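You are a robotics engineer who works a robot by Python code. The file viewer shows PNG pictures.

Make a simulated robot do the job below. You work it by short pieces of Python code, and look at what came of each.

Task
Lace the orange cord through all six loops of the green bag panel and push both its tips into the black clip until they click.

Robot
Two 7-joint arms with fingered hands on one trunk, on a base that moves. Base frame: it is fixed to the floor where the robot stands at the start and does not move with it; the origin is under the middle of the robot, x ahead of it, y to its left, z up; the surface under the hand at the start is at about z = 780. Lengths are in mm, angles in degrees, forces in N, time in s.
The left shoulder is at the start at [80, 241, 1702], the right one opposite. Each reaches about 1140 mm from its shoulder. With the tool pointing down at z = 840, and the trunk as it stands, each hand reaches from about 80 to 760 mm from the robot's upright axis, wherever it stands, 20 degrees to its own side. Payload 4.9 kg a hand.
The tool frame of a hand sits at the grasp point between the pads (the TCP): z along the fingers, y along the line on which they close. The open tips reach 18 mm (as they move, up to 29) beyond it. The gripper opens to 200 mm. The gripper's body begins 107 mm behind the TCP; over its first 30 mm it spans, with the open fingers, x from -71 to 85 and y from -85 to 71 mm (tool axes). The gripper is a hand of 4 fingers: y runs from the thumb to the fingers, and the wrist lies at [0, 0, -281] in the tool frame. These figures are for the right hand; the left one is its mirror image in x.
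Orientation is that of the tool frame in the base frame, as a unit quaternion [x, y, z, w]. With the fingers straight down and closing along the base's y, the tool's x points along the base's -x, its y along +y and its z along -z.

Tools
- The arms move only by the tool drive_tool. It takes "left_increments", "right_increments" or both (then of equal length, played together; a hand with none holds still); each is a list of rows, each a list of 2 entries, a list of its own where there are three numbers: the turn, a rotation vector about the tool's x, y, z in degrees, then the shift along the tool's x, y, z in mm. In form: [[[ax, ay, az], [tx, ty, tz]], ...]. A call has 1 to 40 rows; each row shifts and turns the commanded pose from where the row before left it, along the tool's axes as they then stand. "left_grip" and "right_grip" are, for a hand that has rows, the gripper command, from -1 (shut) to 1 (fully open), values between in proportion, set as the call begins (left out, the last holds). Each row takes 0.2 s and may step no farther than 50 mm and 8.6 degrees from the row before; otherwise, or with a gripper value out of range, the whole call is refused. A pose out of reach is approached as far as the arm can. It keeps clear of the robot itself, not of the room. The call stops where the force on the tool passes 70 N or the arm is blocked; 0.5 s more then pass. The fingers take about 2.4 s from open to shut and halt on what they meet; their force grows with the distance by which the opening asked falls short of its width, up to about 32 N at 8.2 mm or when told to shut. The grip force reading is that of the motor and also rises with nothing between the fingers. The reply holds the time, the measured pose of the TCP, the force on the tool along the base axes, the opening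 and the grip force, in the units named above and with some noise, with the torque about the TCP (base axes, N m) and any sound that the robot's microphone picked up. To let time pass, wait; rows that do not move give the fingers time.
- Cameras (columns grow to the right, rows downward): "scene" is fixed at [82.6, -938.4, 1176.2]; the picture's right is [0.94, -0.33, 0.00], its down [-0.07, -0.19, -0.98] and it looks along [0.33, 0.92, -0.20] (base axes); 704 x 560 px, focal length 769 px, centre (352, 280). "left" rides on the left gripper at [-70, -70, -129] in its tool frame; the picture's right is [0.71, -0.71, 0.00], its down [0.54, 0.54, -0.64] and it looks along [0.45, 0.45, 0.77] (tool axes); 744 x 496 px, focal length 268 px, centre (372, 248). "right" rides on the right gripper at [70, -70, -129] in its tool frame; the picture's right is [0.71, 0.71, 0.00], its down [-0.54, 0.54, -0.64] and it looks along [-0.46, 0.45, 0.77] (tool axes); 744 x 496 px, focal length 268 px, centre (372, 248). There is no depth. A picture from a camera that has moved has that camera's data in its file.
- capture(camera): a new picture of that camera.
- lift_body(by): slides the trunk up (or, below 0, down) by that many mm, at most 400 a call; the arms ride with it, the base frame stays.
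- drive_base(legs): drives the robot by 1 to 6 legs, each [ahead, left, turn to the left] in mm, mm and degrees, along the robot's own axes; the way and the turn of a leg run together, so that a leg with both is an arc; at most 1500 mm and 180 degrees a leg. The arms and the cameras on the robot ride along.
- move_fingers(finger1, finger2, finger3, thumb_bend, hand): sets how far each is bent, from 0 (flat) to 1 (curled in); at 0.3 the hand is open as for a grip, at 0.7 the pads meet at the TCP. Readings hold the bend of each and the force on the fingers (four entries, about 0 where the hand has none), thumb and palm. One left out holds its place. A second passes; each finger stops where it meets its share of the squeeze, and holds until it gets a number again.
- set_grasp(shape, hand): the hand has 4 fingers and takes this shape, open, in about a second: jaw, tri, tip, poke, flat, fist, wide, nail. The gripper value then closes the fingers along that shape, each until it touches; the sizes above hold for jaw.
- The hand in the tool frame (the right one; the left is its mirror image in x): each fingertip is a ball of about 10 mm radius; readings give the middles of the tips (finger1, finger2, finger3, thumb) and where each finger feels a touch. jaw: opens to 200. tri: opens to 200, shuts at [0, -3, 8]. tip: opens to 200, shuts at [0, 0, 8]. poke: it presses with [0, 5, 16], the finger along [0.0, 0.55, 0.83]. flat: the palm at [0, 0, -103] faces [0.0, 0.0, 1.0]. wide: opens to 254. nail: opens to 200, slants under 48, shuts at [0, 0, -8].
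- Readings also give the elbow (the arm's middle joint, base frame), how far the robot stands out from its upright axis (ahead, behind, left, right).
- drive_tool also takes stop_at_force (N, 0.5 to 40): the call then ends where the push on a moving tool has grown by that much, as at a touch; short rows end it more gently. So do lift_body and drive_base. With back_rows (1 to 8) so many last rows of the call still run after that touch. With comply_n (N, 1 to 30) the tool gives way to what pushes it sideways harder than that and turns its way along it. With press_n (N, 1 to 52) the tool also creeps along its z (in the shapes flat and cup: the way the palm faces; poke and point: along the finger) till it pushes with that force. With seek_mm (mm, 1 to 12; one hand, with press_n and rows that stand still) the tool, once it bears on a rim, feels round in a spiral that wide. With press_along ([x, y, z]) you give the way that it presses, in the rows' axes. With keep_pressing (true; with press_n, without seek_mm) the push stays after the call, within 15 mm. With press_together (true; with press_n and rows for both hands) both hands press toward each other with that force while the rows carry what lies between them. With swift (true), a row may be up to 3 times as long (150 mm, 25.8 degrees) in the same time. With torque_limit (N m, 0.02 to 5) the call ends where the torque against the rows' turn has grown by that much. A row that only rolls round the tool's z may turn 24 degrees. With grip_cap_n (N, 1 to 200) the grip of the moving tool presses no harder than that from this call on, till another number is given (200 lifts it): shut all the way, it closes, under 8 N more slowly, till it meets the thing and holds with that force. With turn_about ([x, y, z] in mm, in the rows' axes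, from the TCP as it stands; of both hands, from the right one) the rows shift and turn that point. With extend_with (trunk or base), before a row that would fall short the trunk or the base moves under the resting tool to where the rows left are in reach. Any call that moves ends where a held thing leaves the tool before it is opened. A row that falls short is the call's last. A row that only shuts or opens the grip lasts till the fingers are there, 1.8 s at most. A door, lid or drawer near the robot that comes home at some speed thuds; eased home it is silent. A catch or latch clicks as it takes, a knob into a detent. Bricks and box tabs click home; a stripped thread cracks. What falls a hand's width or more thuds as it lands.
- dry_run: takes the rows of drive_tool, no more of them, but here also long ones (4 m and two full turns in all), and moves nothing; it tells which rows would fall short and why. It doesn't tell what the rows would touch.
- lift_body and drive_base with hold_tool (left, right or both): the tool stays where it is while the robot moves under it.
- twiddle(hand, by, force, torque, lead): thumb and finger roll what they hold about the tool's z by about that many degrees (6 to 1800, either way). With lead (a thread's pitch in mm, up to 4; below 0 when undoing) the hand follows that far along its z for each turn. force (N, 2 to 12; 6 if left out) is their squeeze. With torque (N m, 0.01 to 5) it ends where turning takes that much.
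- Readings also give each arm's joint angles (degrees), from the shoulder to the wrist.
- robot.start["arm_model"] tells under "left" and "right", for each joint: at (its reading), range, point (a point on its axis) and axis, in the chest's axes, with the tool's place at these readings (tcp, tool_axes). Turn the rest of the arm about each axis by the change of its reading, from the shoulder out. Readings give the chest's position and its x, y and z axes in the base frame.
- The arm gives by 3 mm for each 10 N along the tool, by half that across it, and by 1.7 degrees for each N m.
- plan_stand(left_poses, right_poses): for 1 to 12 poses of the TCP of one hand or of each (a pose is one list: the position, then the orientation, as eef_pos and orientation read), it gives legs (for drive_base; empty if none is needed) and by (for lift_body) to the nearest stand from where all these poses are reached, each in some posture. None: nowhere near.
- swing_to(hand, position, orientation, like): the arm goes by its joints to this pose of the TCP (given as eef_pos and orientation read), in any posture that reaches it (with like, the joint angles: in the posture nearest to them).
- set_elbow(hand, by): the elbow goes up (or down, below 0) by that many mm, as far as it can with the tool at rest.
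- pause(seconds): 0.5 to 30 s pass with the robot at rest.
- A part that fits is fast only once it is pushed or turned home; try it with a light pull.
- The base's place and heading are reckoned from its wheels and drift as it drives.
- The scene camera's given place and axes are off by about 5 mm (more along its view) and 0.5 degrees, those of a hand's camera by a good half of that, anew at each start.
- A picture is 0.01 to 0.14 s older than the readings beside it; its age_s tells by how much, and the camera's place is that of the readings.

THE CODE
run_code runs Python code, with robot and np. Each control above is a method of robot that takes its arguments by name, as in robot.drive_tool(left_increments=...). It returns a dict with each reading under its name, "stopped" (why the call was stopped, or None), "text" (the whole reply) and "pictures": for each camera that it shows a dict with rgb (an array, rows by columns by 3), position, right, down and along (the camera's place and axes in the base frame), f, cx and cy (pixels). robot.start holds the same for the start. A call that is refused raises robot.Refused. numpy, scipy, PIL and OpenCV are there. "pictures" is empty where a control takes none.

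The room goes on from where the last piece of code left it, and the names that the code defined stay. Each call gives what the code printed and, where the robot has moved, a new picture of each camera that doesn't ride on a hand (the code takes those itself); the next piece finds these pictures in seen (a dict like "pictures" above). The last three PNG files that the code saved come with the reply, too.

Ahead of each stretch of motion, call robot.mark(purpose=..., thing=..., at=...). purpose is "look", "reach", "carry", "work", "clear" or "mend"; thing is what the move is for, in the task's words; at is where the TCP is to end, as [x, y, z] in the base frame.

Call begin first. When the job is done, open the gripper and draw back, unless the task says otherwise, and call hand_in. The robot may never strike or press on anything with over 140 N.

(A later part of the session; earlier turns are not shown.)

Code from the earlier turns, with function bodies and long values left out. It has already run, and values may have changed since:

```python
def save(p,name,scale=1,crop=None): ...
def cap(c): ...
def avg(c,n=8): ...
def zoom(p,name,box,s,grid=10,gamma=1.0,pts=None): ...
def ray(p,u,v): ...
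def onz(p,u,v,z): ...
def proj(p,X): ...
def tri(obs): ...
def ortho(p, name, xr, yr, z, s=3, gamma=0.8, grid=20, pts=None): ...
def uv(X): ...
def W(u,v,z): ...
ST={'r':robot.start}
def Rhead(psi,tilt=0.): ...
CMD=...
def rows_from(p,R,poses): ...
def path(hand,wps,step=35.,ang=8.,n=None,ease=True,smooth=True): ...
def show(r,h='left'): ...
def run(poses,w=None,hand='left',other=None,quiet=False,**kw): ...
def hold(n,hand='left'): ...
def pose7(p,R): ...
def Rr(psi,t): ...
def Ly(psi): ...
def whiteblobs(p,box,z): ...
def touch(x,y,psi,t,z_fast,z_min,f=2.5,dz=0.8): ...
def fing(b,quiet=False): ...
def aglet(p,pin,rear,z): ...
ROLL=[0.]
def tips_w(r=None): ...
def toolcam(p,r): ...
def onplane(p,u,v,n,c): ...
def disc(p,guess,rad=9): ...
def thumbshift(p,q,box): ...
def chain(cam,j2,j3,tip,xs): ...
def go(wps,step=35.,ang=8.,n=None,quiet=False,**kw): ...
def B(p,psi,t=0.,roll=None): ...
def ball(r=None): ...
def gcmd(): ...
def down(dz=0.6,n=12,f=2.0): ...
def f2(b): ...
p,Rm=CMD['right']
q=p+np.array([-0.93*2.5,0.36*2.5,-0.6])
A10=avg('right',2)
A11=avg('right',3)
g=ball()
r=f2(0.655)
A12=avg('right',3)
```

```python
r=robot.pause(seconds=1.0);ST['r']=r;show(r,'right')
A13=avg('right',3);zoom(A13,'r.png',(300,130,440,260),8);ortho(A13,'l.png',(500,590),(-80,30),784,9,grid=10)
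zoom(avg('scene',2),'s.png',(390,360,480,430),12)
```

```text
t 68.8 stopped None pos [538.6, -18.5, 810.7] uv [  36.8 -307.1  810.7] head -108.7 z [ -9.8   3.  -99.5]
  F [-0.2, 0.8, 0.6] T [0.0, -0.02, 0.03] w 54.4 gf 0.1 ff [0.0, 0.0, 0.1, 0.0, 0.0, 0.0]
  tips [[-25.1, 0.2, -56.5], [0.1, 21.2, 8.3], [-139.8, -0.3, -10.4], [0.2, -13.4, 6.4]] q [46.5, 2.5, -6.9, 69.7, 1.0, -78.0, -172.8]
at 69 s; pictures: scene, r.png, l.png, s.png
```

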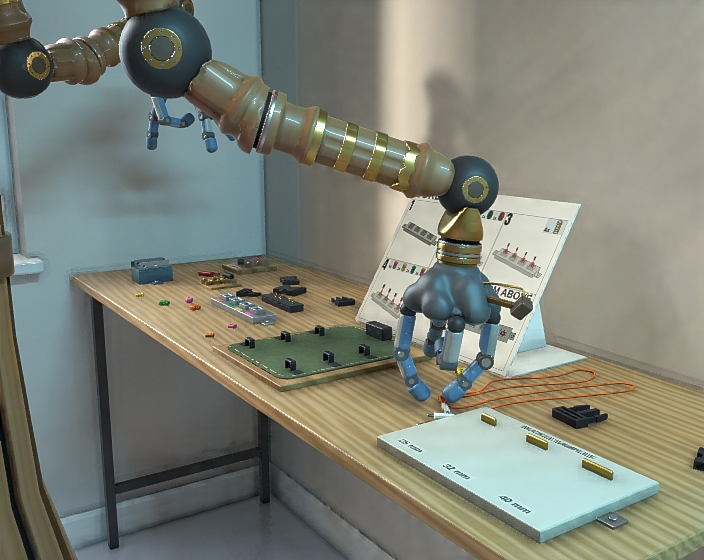

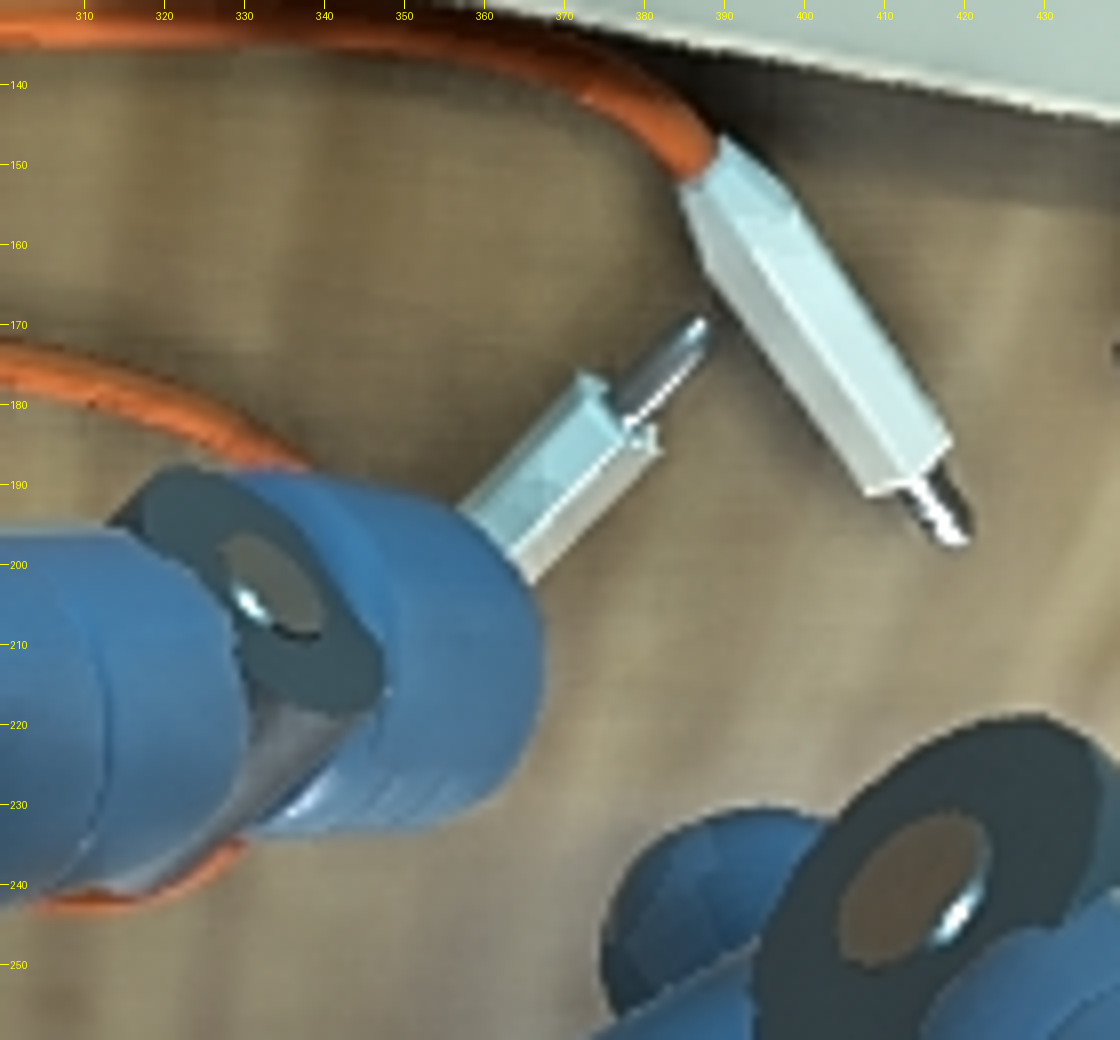

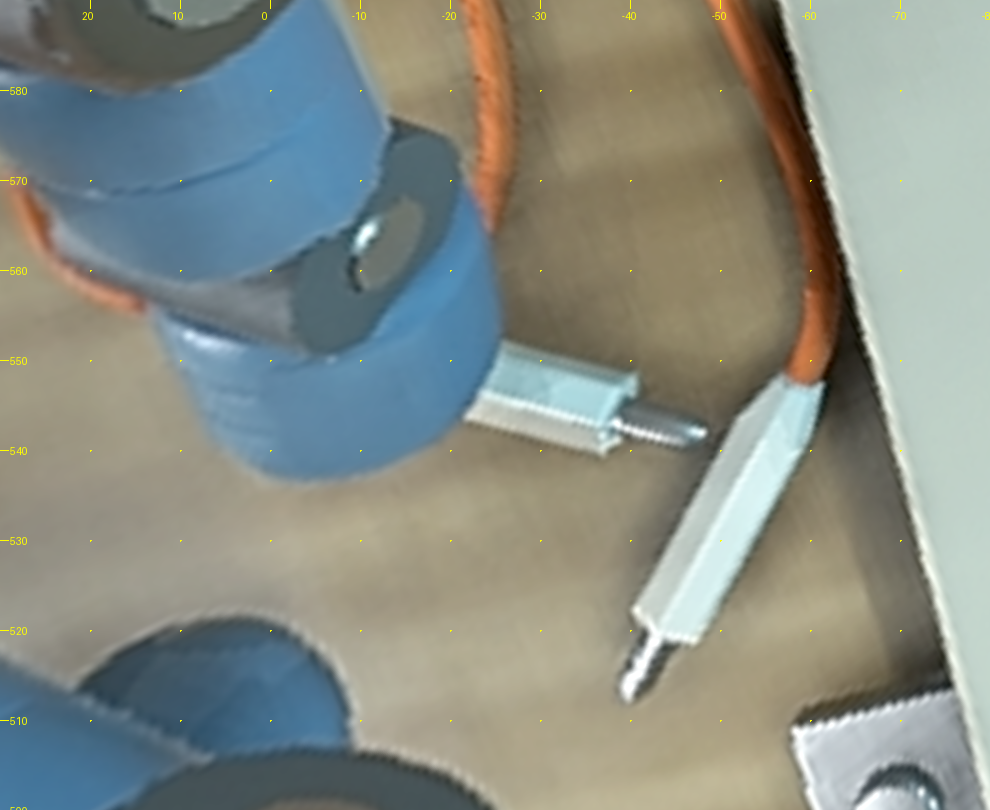

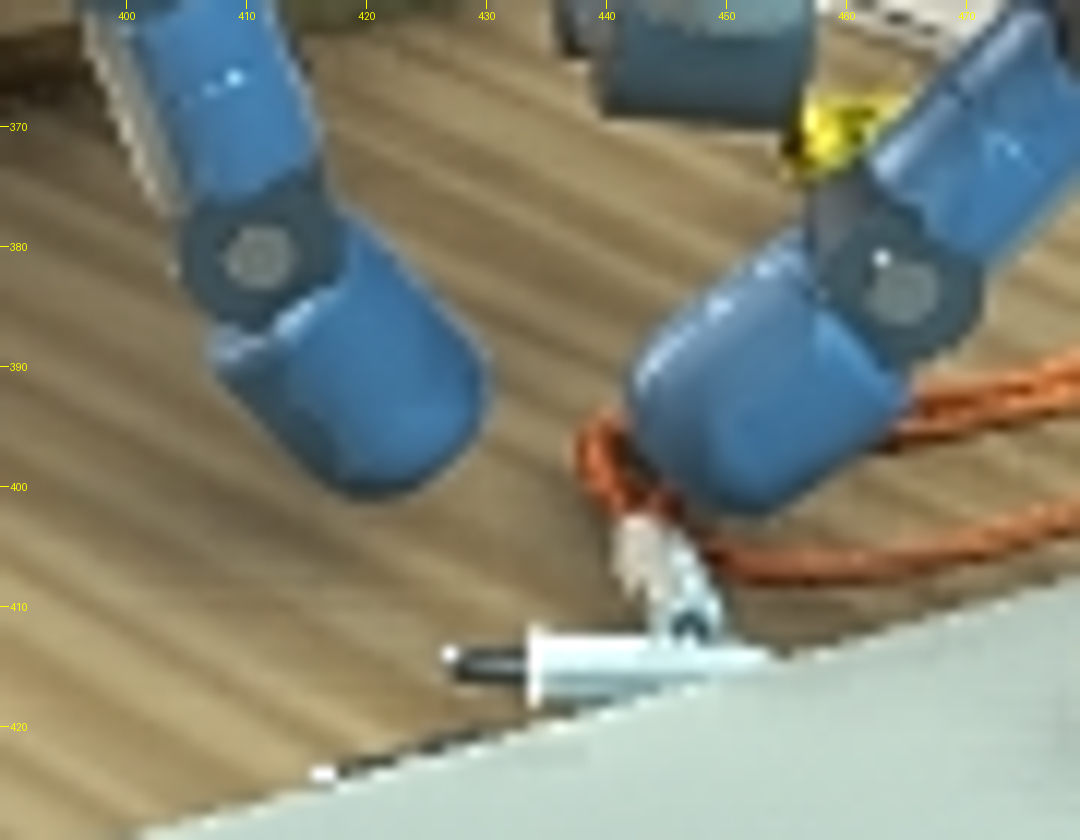

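```python
r=go([B([540,-22,806],249,0,0)],step=6)
def fg(f2=None,tb=None,wait=0):
    a={}
    if f2 is not None:a['finger2']=f2
    if tb is not None:a['thumb_bend']=tb
    r=robot.move_fingers(hand='right',**a);ST['r']=r
    print(r['time_s'],r['right_bend'],r['right_fingertips'][1],r['right_fingertips'][3],r['right_finger forces'],r.get('right_touch'))
    if wait:
        r=robot.pause(seconds=wait);ST['r']=r
        print(r['time_s'],r['right_bend'],r['right_fingertips'][1],r['right_fingertips'][3],r['right_finger forces'],r.get('right_touch'))
    return r
r=fg(0.755,0.56,2)
zoom(avg('scene',2),'s.png',(385,330,505,420),9)
r=fg(None,0.585,2)
zoom(avg('scene',2),'l.png',(385,330,505,420),9)
```

```text
t 69.7 stopped None pos [540.4, -22.3, 819.3] uv [  37.6 -311.2  819.3] head -110.6 z [  -0.1   -0.3 -100. ]
  F [-0.6, 0.0, -0.4] T [0.0, 0.01, -0.03] w 54.4 gf 0.0 ff [0.1, 0.1, 0.0, 0.0, 0.0, 0.0]
  tips [[-25.1, 0.2, -56.5], [0.1, 21.2, 8.3], [-139.8, -0.3, -10.4], [0.2, -13.4, 6.4]] q [46.9, -1.5, -6.4, 75.5, -0.2, -74.0, -171.4]
  | right joints allow a turn about the tool's z of: [340.0, 0.0]
  ball [539.7 -22.1 805.9] uv [  37.  -310.9  805.9] bend [1.0, 0.65, 0.03, 0.69]
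70.8 [1.0, 0.75, 0.03, 0.56] [0.1, -1.0, 0.0] [0.0, -42.2, 6.9] [0.1, 0.1, 0.0, 0.0, 0.1, 0.1] None
72.8 [1.0, 0.75, 0.03, 0.56] [0.1, -1.0, 0.0] [0.0, -42.2, 6.9] [0.1, 0.1, 0.0, 0.0, 0.0, 0.0] None
73.6 [1.0, 0.75, 0.03, 0.58] [0.1, -1.0, 0.0] [-0.3, -39.0, 6.8] [0.0, 0.0, 0.0, 0.0, 0.1, 0.0] None
75.6 [1.0, 0.75, 0.03, 0.58] [0.1, -1.0, 0.0] [-0.3, -39.0, 6.8] [0.0, 0.0, 0.0, 0.0, 0.0, 0.0] None
at 76 s; pictures: scene, s.png, l.png
```

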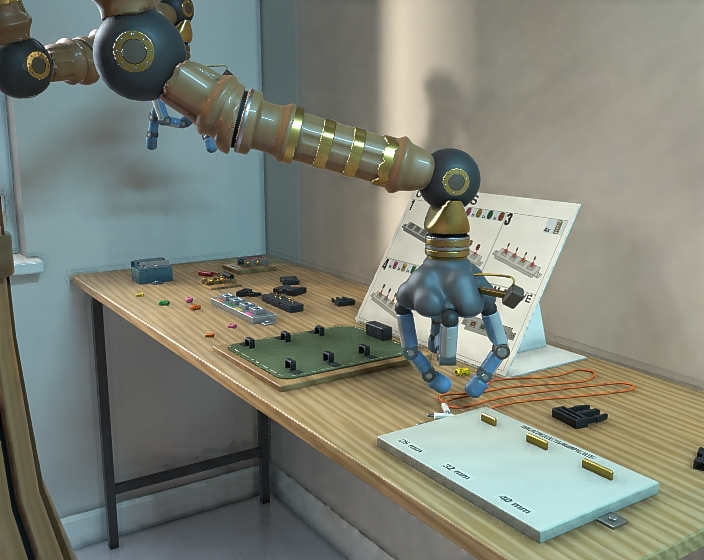

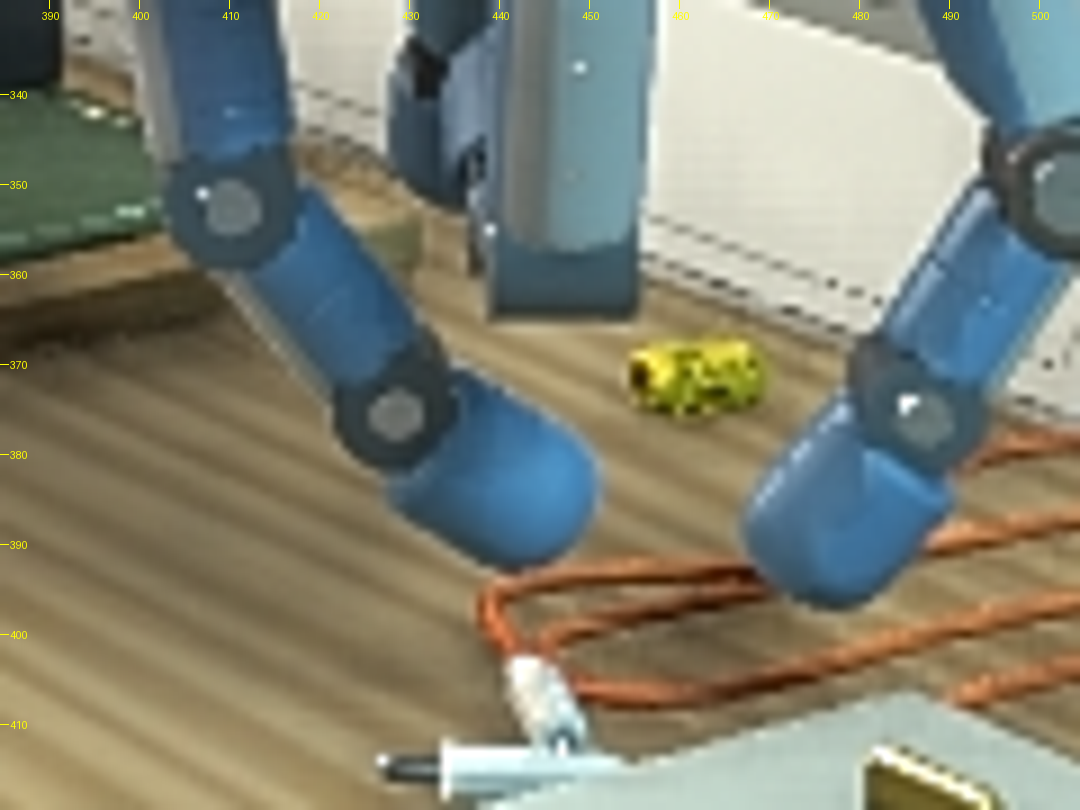

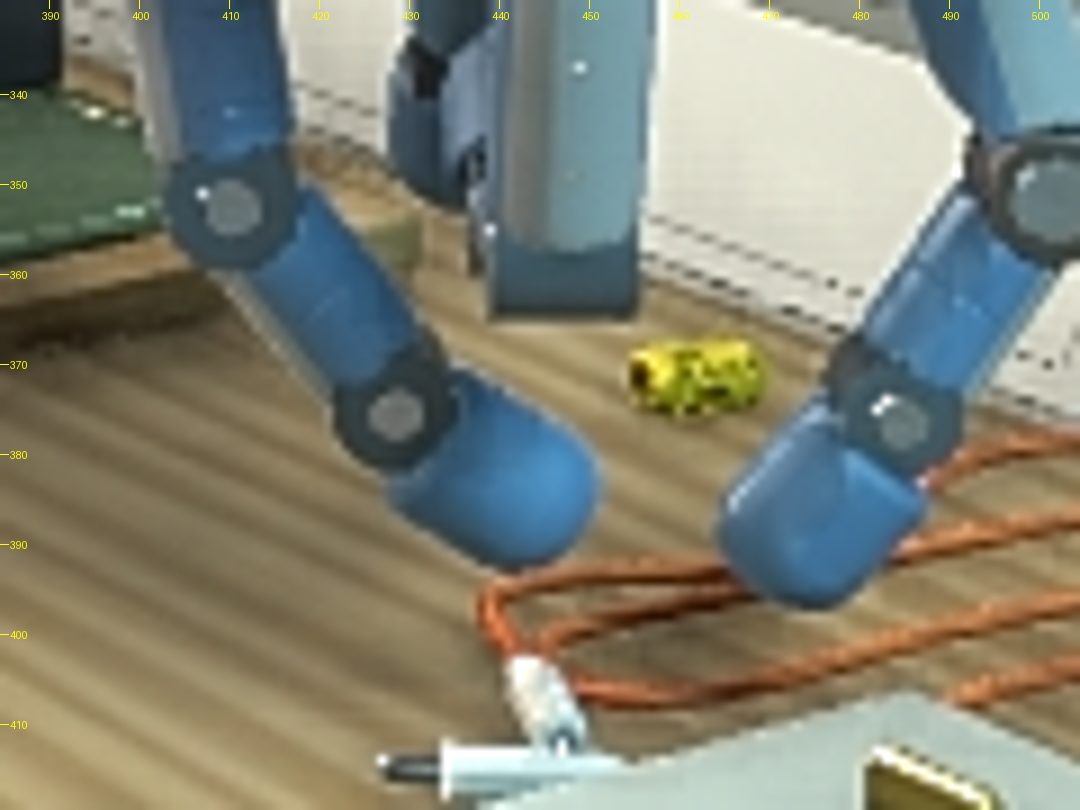

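```python
r=fg(0.745,0.615)
ROLL[0]=14.;GP=np.array([0,-8.7,10.3])
r=go([B([545.3,-29.5,800],254),B([545.3,-29.5,789],254)],step=8,ang=5)
A14=avg('right',2);zoom(A14,'r.png',(300,130,440,260),8);ortho(A14,'l.png',(500,590),(-80,30),784,9,grid=10)
zoom(avg('scene',2),'s.png',(400,360,490,430),12)
```

```text
76.5 [1.0, 0.74, 0.03, 0.61] [0.6, 0.6, 1.5] [0.9, -29.6, 7.3] [0.1, 0.0, 0.0, 0.0, 0.0, 0.0] None
t 78.2 stopped None pos [536.0, -27.5, 797.9] uv [  32.1 -315.2  797.9] head -105.7 z [ 23.6  -6.5 -97. ]
  F [0.6, -0.4, 0.4] T [0.01, -0.02, -0.03] w 60.2 gf 0.1 ff [0.0, 0.8, 0.0, 0.0, 0.0, 0.0]
  tips [[-25.1, 0.2, -56.5], [0.2, 0.5, 1.6], [-139.8, -0.3, -10.4], [0.9, -29.6, 7.3]] q [25.2, -9.3, 11.9, 78.5, 0.3, -55.2, -172.8]
  | right_touch: [-, [1.1, -3.1, 12.2], -, -]
  | right joints allow a turn about the tool's z of: [350.0, 0.0]
  ball [546.6 -30.5 790. ] uv [  41.6 -320.7  790. ] bend [1.0, 0.74, 0.03, 0.61]
at 78 s; pictures: scene, r.png, l.png, s.png
```

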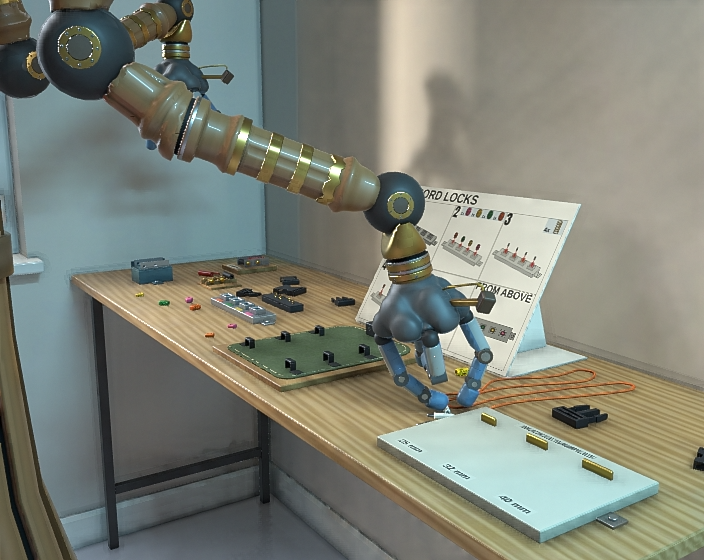

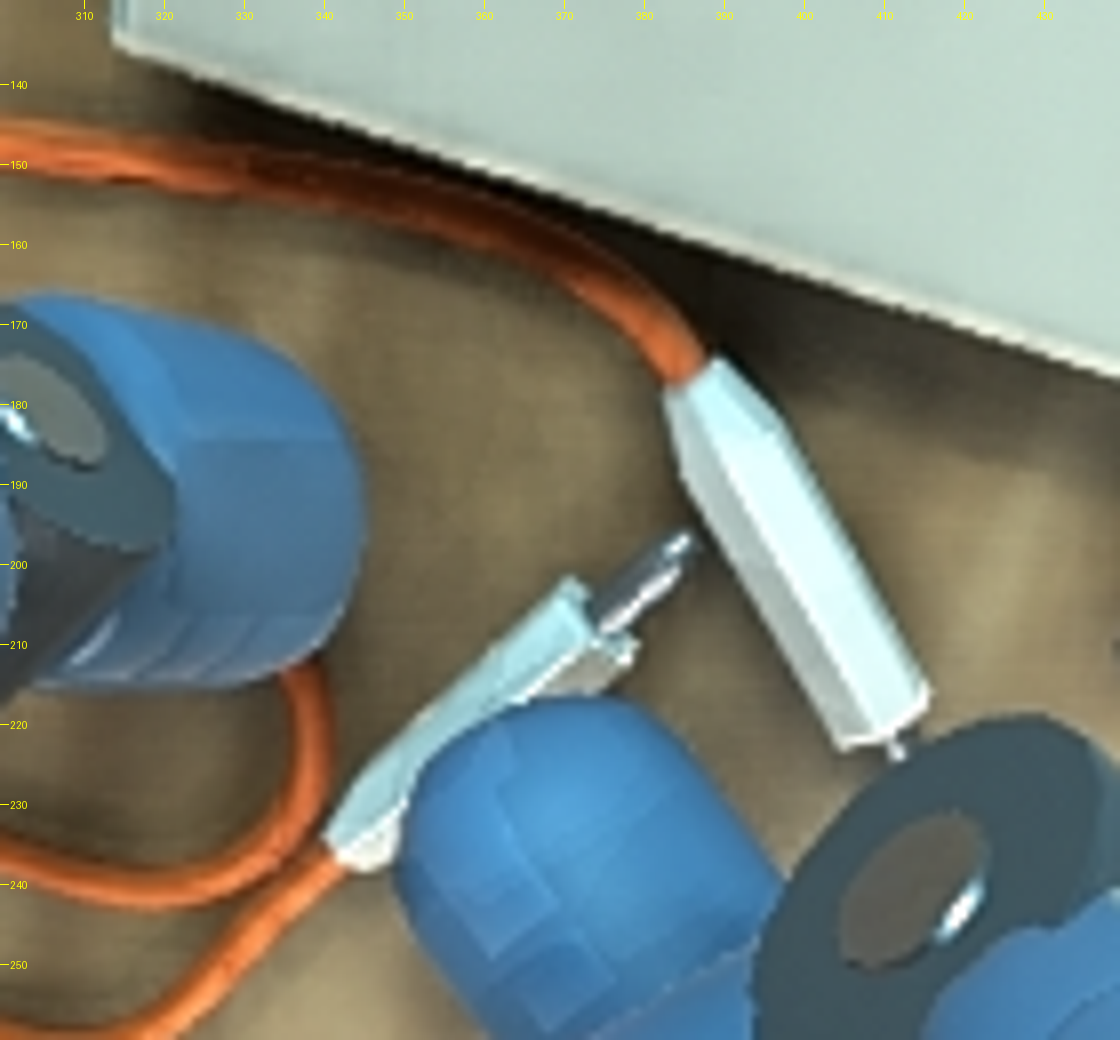

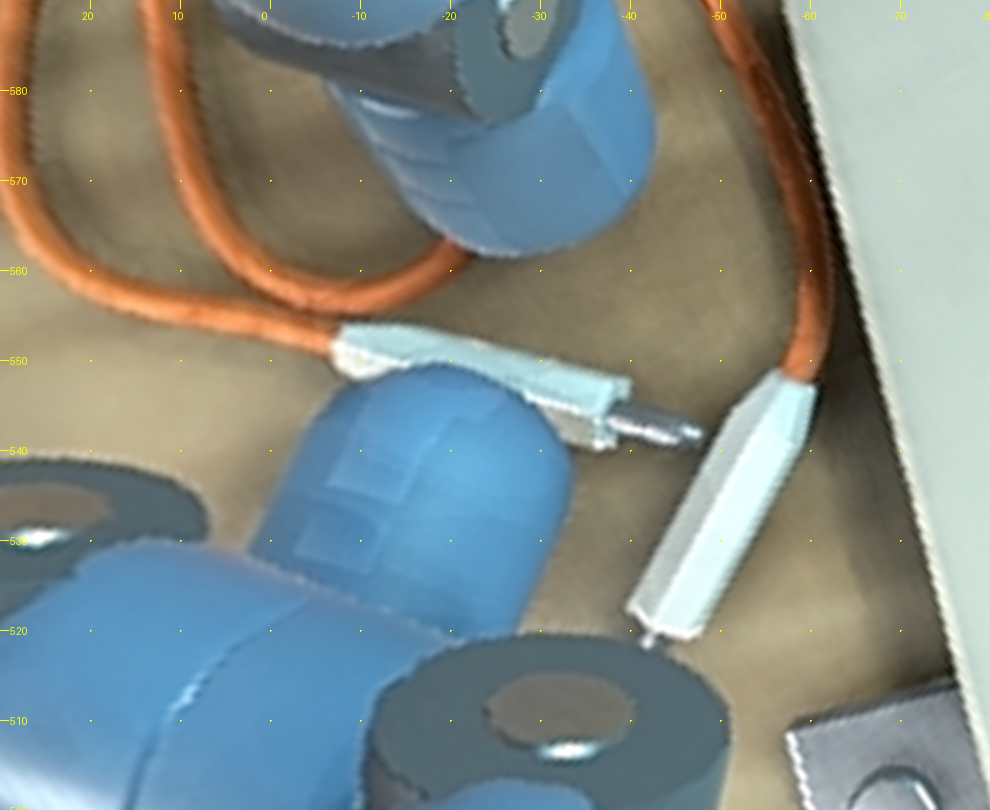

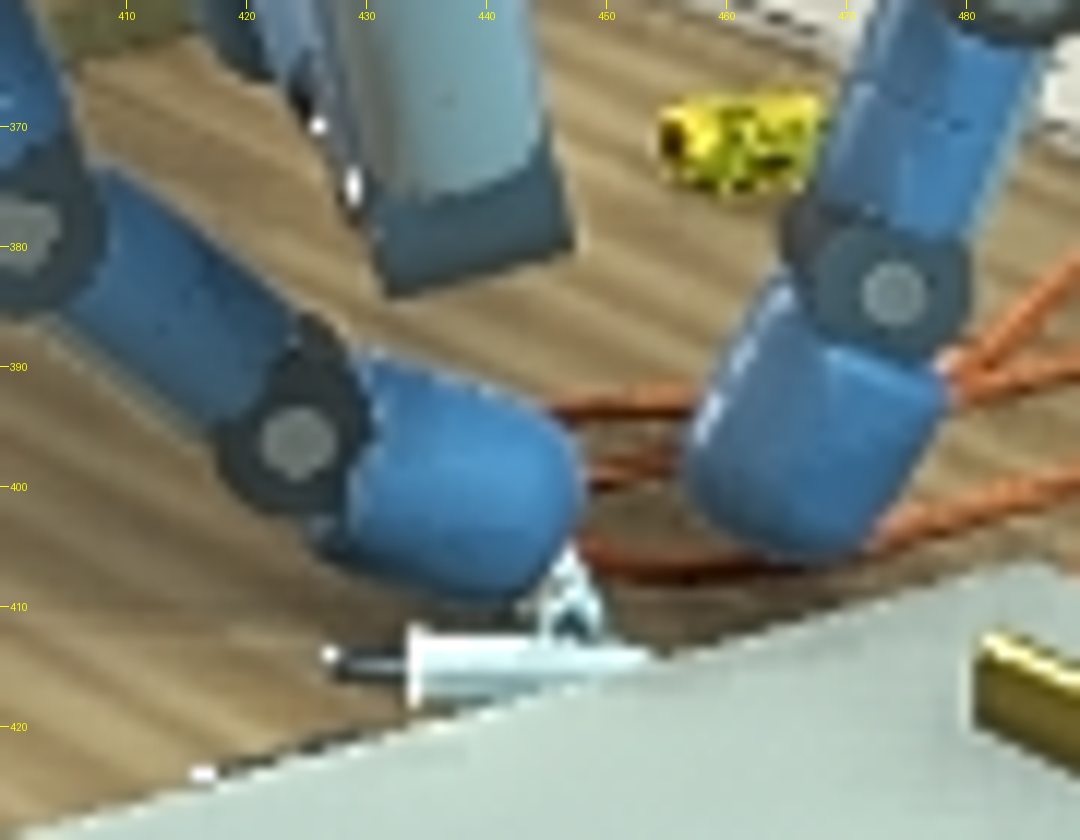

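```python
r=go([B([542.0,-28.4,790.5],254),B([541.3,-28.2,787.5],254)],n=3)
r=down()
A14=avg('right',2);zoom(A14,'r.png',(300,130,440,260),8);ortho(A14,'l.png',(500,590),(-80,30),784,9,grid=10)
zoom(avg('scene',2),'s.png',(400,360,490,430),12)
```

```text
t 79.5 stopped None pos [530.3, -26.1, 796.1] uv [  26.9 -312.4  796.1] head -105.6 z [ 23.4  -6.6 -97. ]
  F [0.5, -0.7, 0.0] T [-0.01, 0.0, 0.0] w 60.2 gf 0.1 ff [0.0, 0.0, 0.1, 0.1, 0.1, 0.1]
  tips [[-25.1, 0.2, -56.5], [0.0, 2.6, 2.0], [-139.8, -0.3, -10.4], [0.9, -29.6, 7.3]] q [25.1, -9.7, 11.8, 78.5, 0.3, -54.9, -172.5]
  | right joints allow a turn about the tool's z of: [360.0, 0.0]
  ball [540.8 -29.1 788.2] uv [  36.4 -317.9  788.2] bend [1.0, 0.74, 0.03, 0.61]
t 82.3 stopped stopped in row 11 (right hand): the force on the tool changed by as much as was asked; the commanded pose now lies on the row's line, as far along as the tool got pos [531.7, -26.2, 791.5] uv [  28.2 -312.9  791.5] head -105.7 z [ 23.6  -6.5 -97. ]
  F [0.2, 0.4, 2.2] T [0.01, 0.01, 0.02] w 59.5 gf 1.0 ff [0.0, 2.0, 0.0, 0.1, 0.0, 0.0]
  tips [[-25.1, 0.2, -56.5], [1.0, 0.9, 1.6], [-139.8, -0.3, -10.4], [0.4, -30.5, 5.7]] q [25.1, -9.4, 11.9, 77.6, 0.3, -54.2, -172.6]
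  | right_touch: [-, [-1.6, -2.8, 13.3], -, -]
  | right joints allow a turn about the tool's z of: [360.0, 0.0]
  | stopped in row 11 (right hand): the force on the tool changed by as much as was asked; the commanded pose now lies on the row's line, as far along as the tool got
  ball [542.3 -29.2 783.6] uv [  37.7 -318.3  783.6] tips [[531.  -27.  789.7]
 [561.4 -35.  793.4]]
at 83 s; pictures: scene, r.png, l.png, s.png
```

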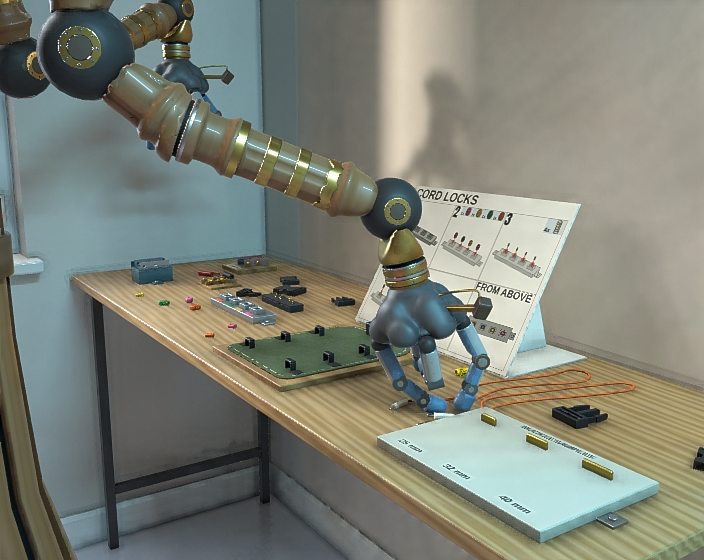

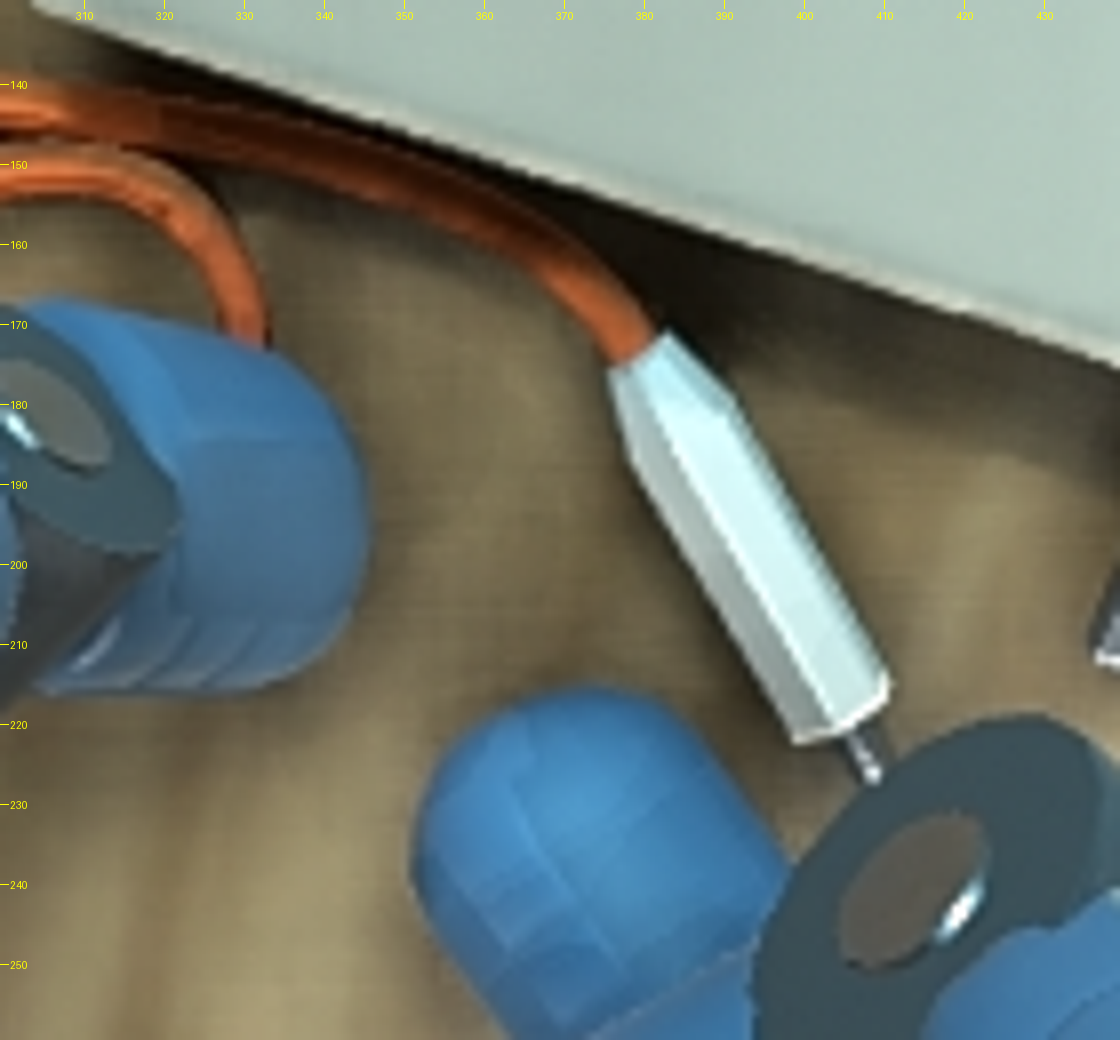

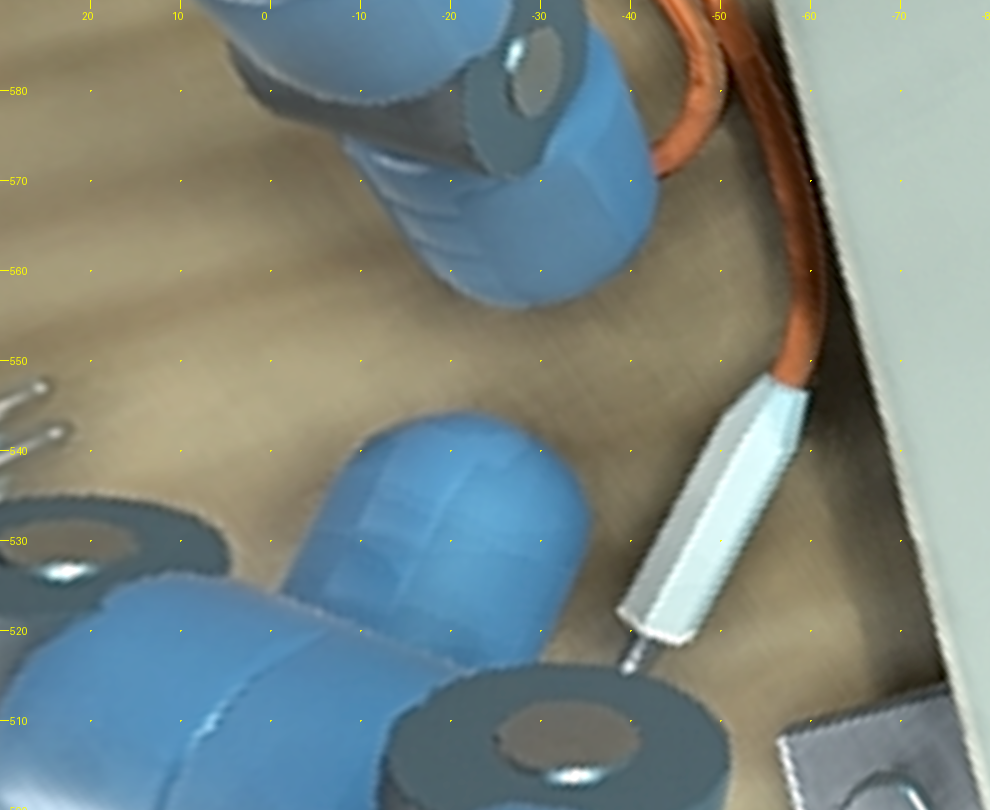

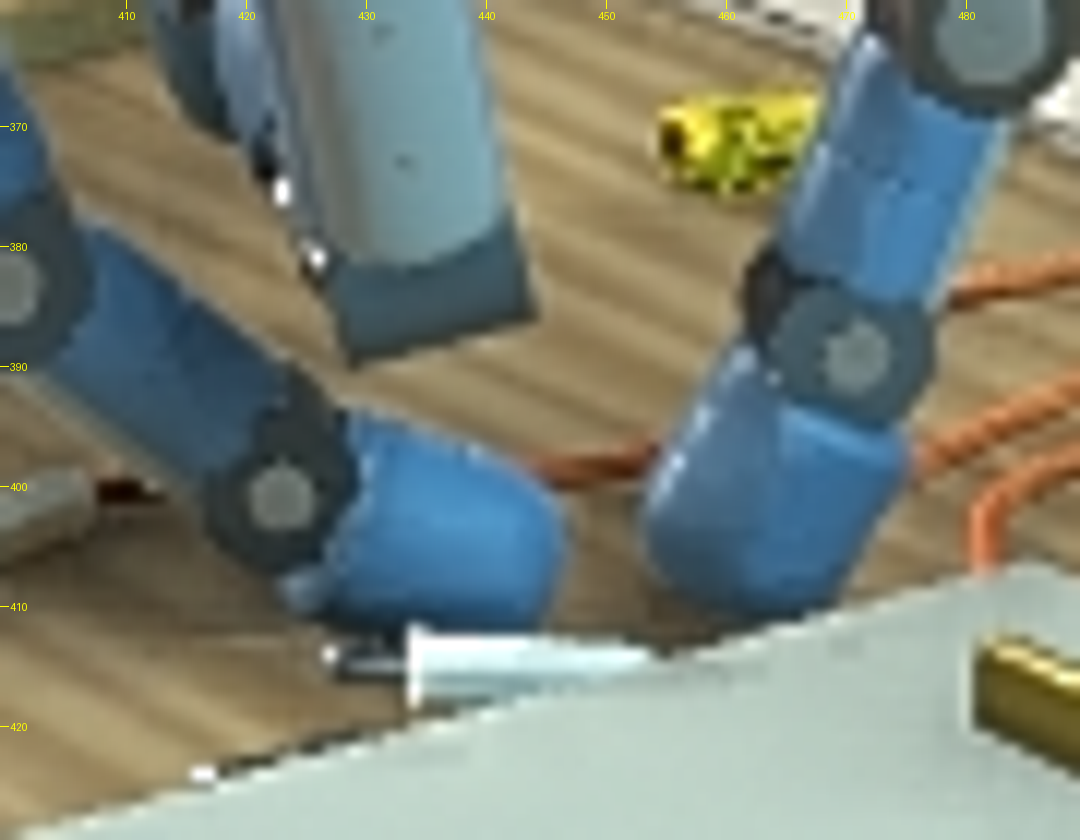

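```python
r=robot.pause(seconds=2.0);ST['r']=r;show(r,'right')
A15=avg('right',2);save(A15,'r.png',2)
zoom(avg('scene',2),'s.png',(340,330,660,440),4)
```

```text
t 85.4 stopped None pos [531.9, -26.5, 791.2] uv [  28.3 -313.2  791.2] head -105.7 z [ 23.6  -6.5 -97. ]
  F [0.6, -0.8, 2.1] T [-0.03, -0.03, 0.01] w 59.6 gf 1.3 ff [0.0, 2.0, 0.0, 0.0, 0.1, 0.1]
  tips [[-25.1, 0.2, -56.5], [1.8, 2.4, 1.3], [-139.8, -0.3, -10.4], [0.4, -30.5, 5.7]] q [25.1, -9.4, 11.9, 77.6, 0.3, -54.2, -172.7]
  | right_touch: [-, [-3.5, -0.8, 11.7], -, -]
at 85 s; pictures: scene, r.png, s.png
```

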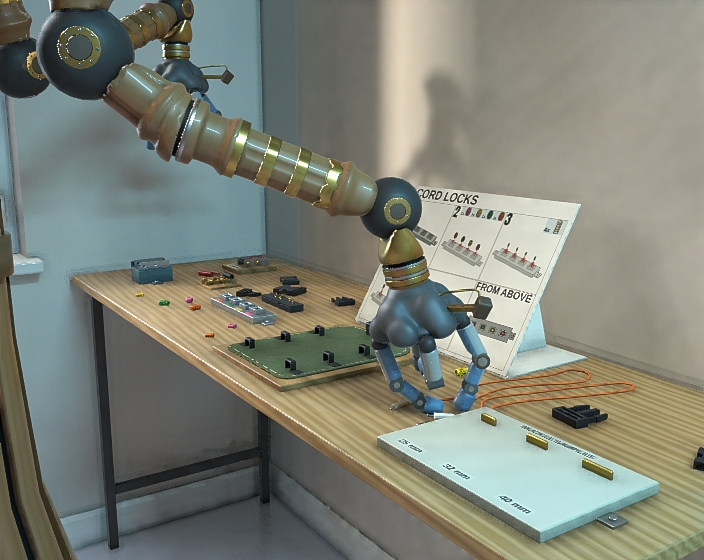

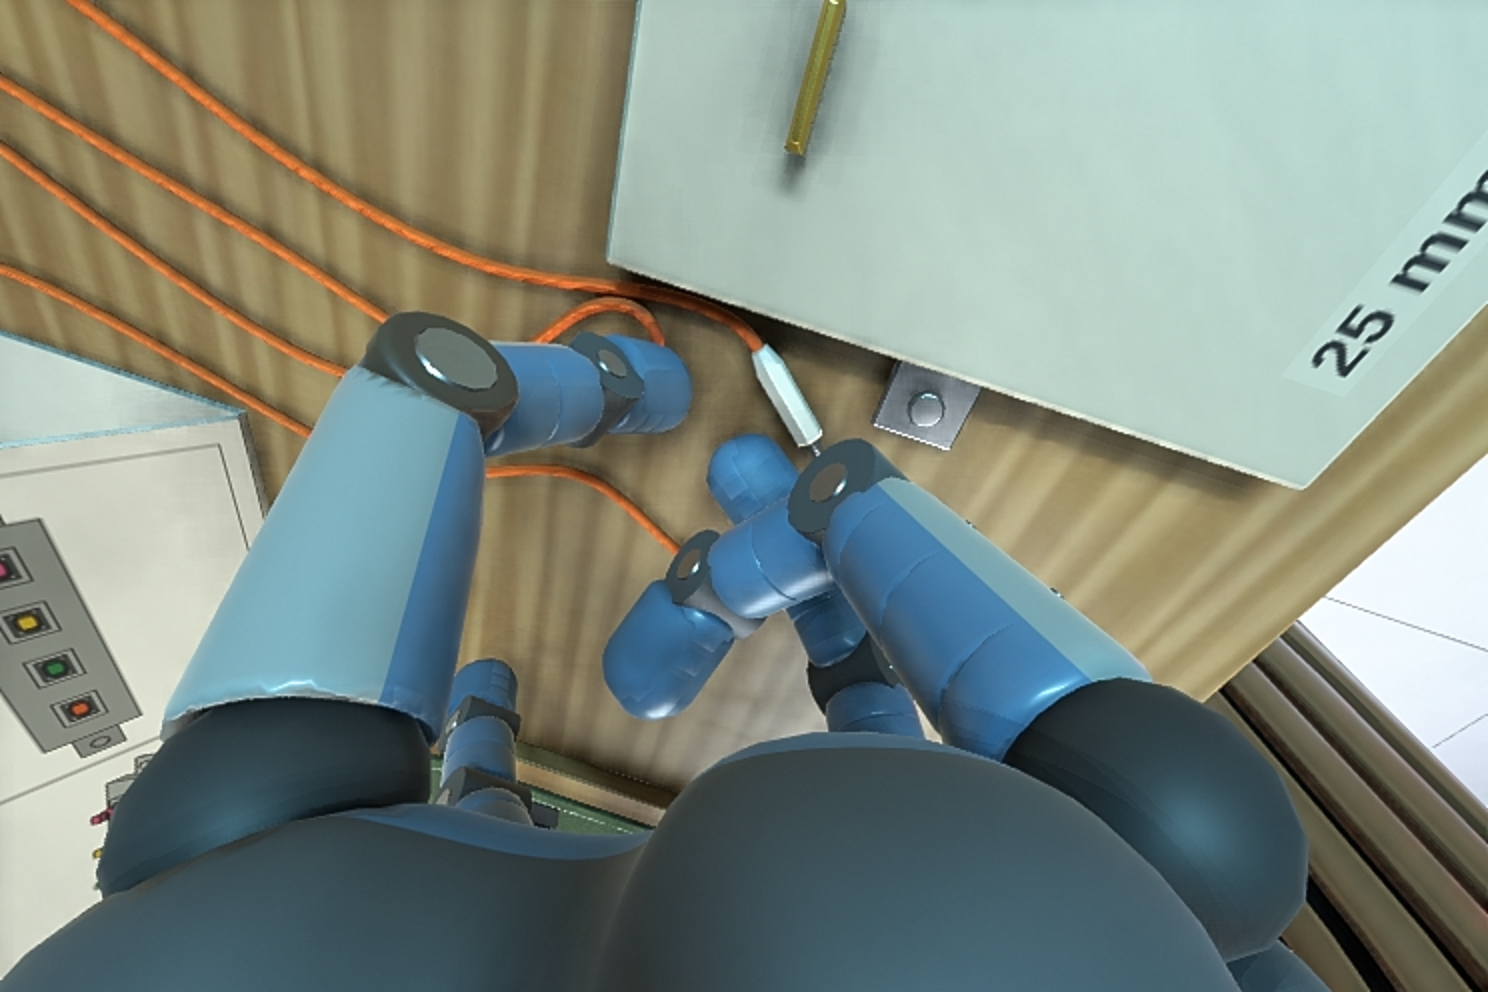

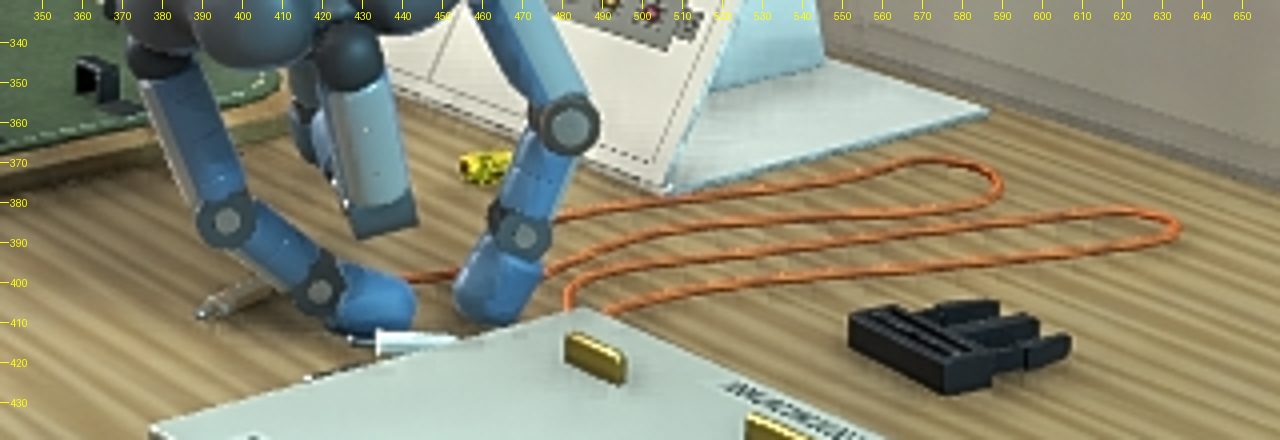

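```python
print(aglet(cap('scene'),(388.5,408.5),(407,401),787))
r=go([B([542,-29,803],254),B([525,-12,812],240),B([497,2,806],217)],step=14,ang=6)
A16=avg('right',3);save(A16,'r.png',2);ortho(A16,'l.png',(440,560),(-60,60),784,8,grid=10)
```

```text
pin [466.5  -0.2 787. ] rear [502.4  18.4 787. ] len 40.5 head 207.3 uv [ -28.7 -271.6  787. ] [  10.8 -262.5  787. ]
(array([466.5,  -0.2, 787. ]), array([502.4,  18.4, 787. ]))
t 87.6 stopped None pos [489.5, 11.3, 812.9] uv [  -3.5 -266.2  812.9] head -143.3 z [ 14.5 -19.7 -97. ]
  F [0.4, -0.2, -0.3] T [0.0, 0.02, 0.0] w 59.6 gf 0.0 ff [0.0, 0.0, 0.0, 0.0, 0.1, 0.0]
  tips [[-25.1, 0.2, -56.5], [-0.1, 0.4, 1.3], [-139.8, -0.3, -10.4], [0.4, -30.5, 5.7]] q [27.2, -13.3, 0.6, 84.6, -12.5, -63.4, -121.2]
  | right joints allow a turn about the tool's z of: [320.0, -50.0]
  ball [496.    2.5 805. ] uv [   0.7 -276.3  805. ] bend [1.0, 0.74, 0.03, 0.61]
at 88 s; pictures: scene, r.png, l.png
```

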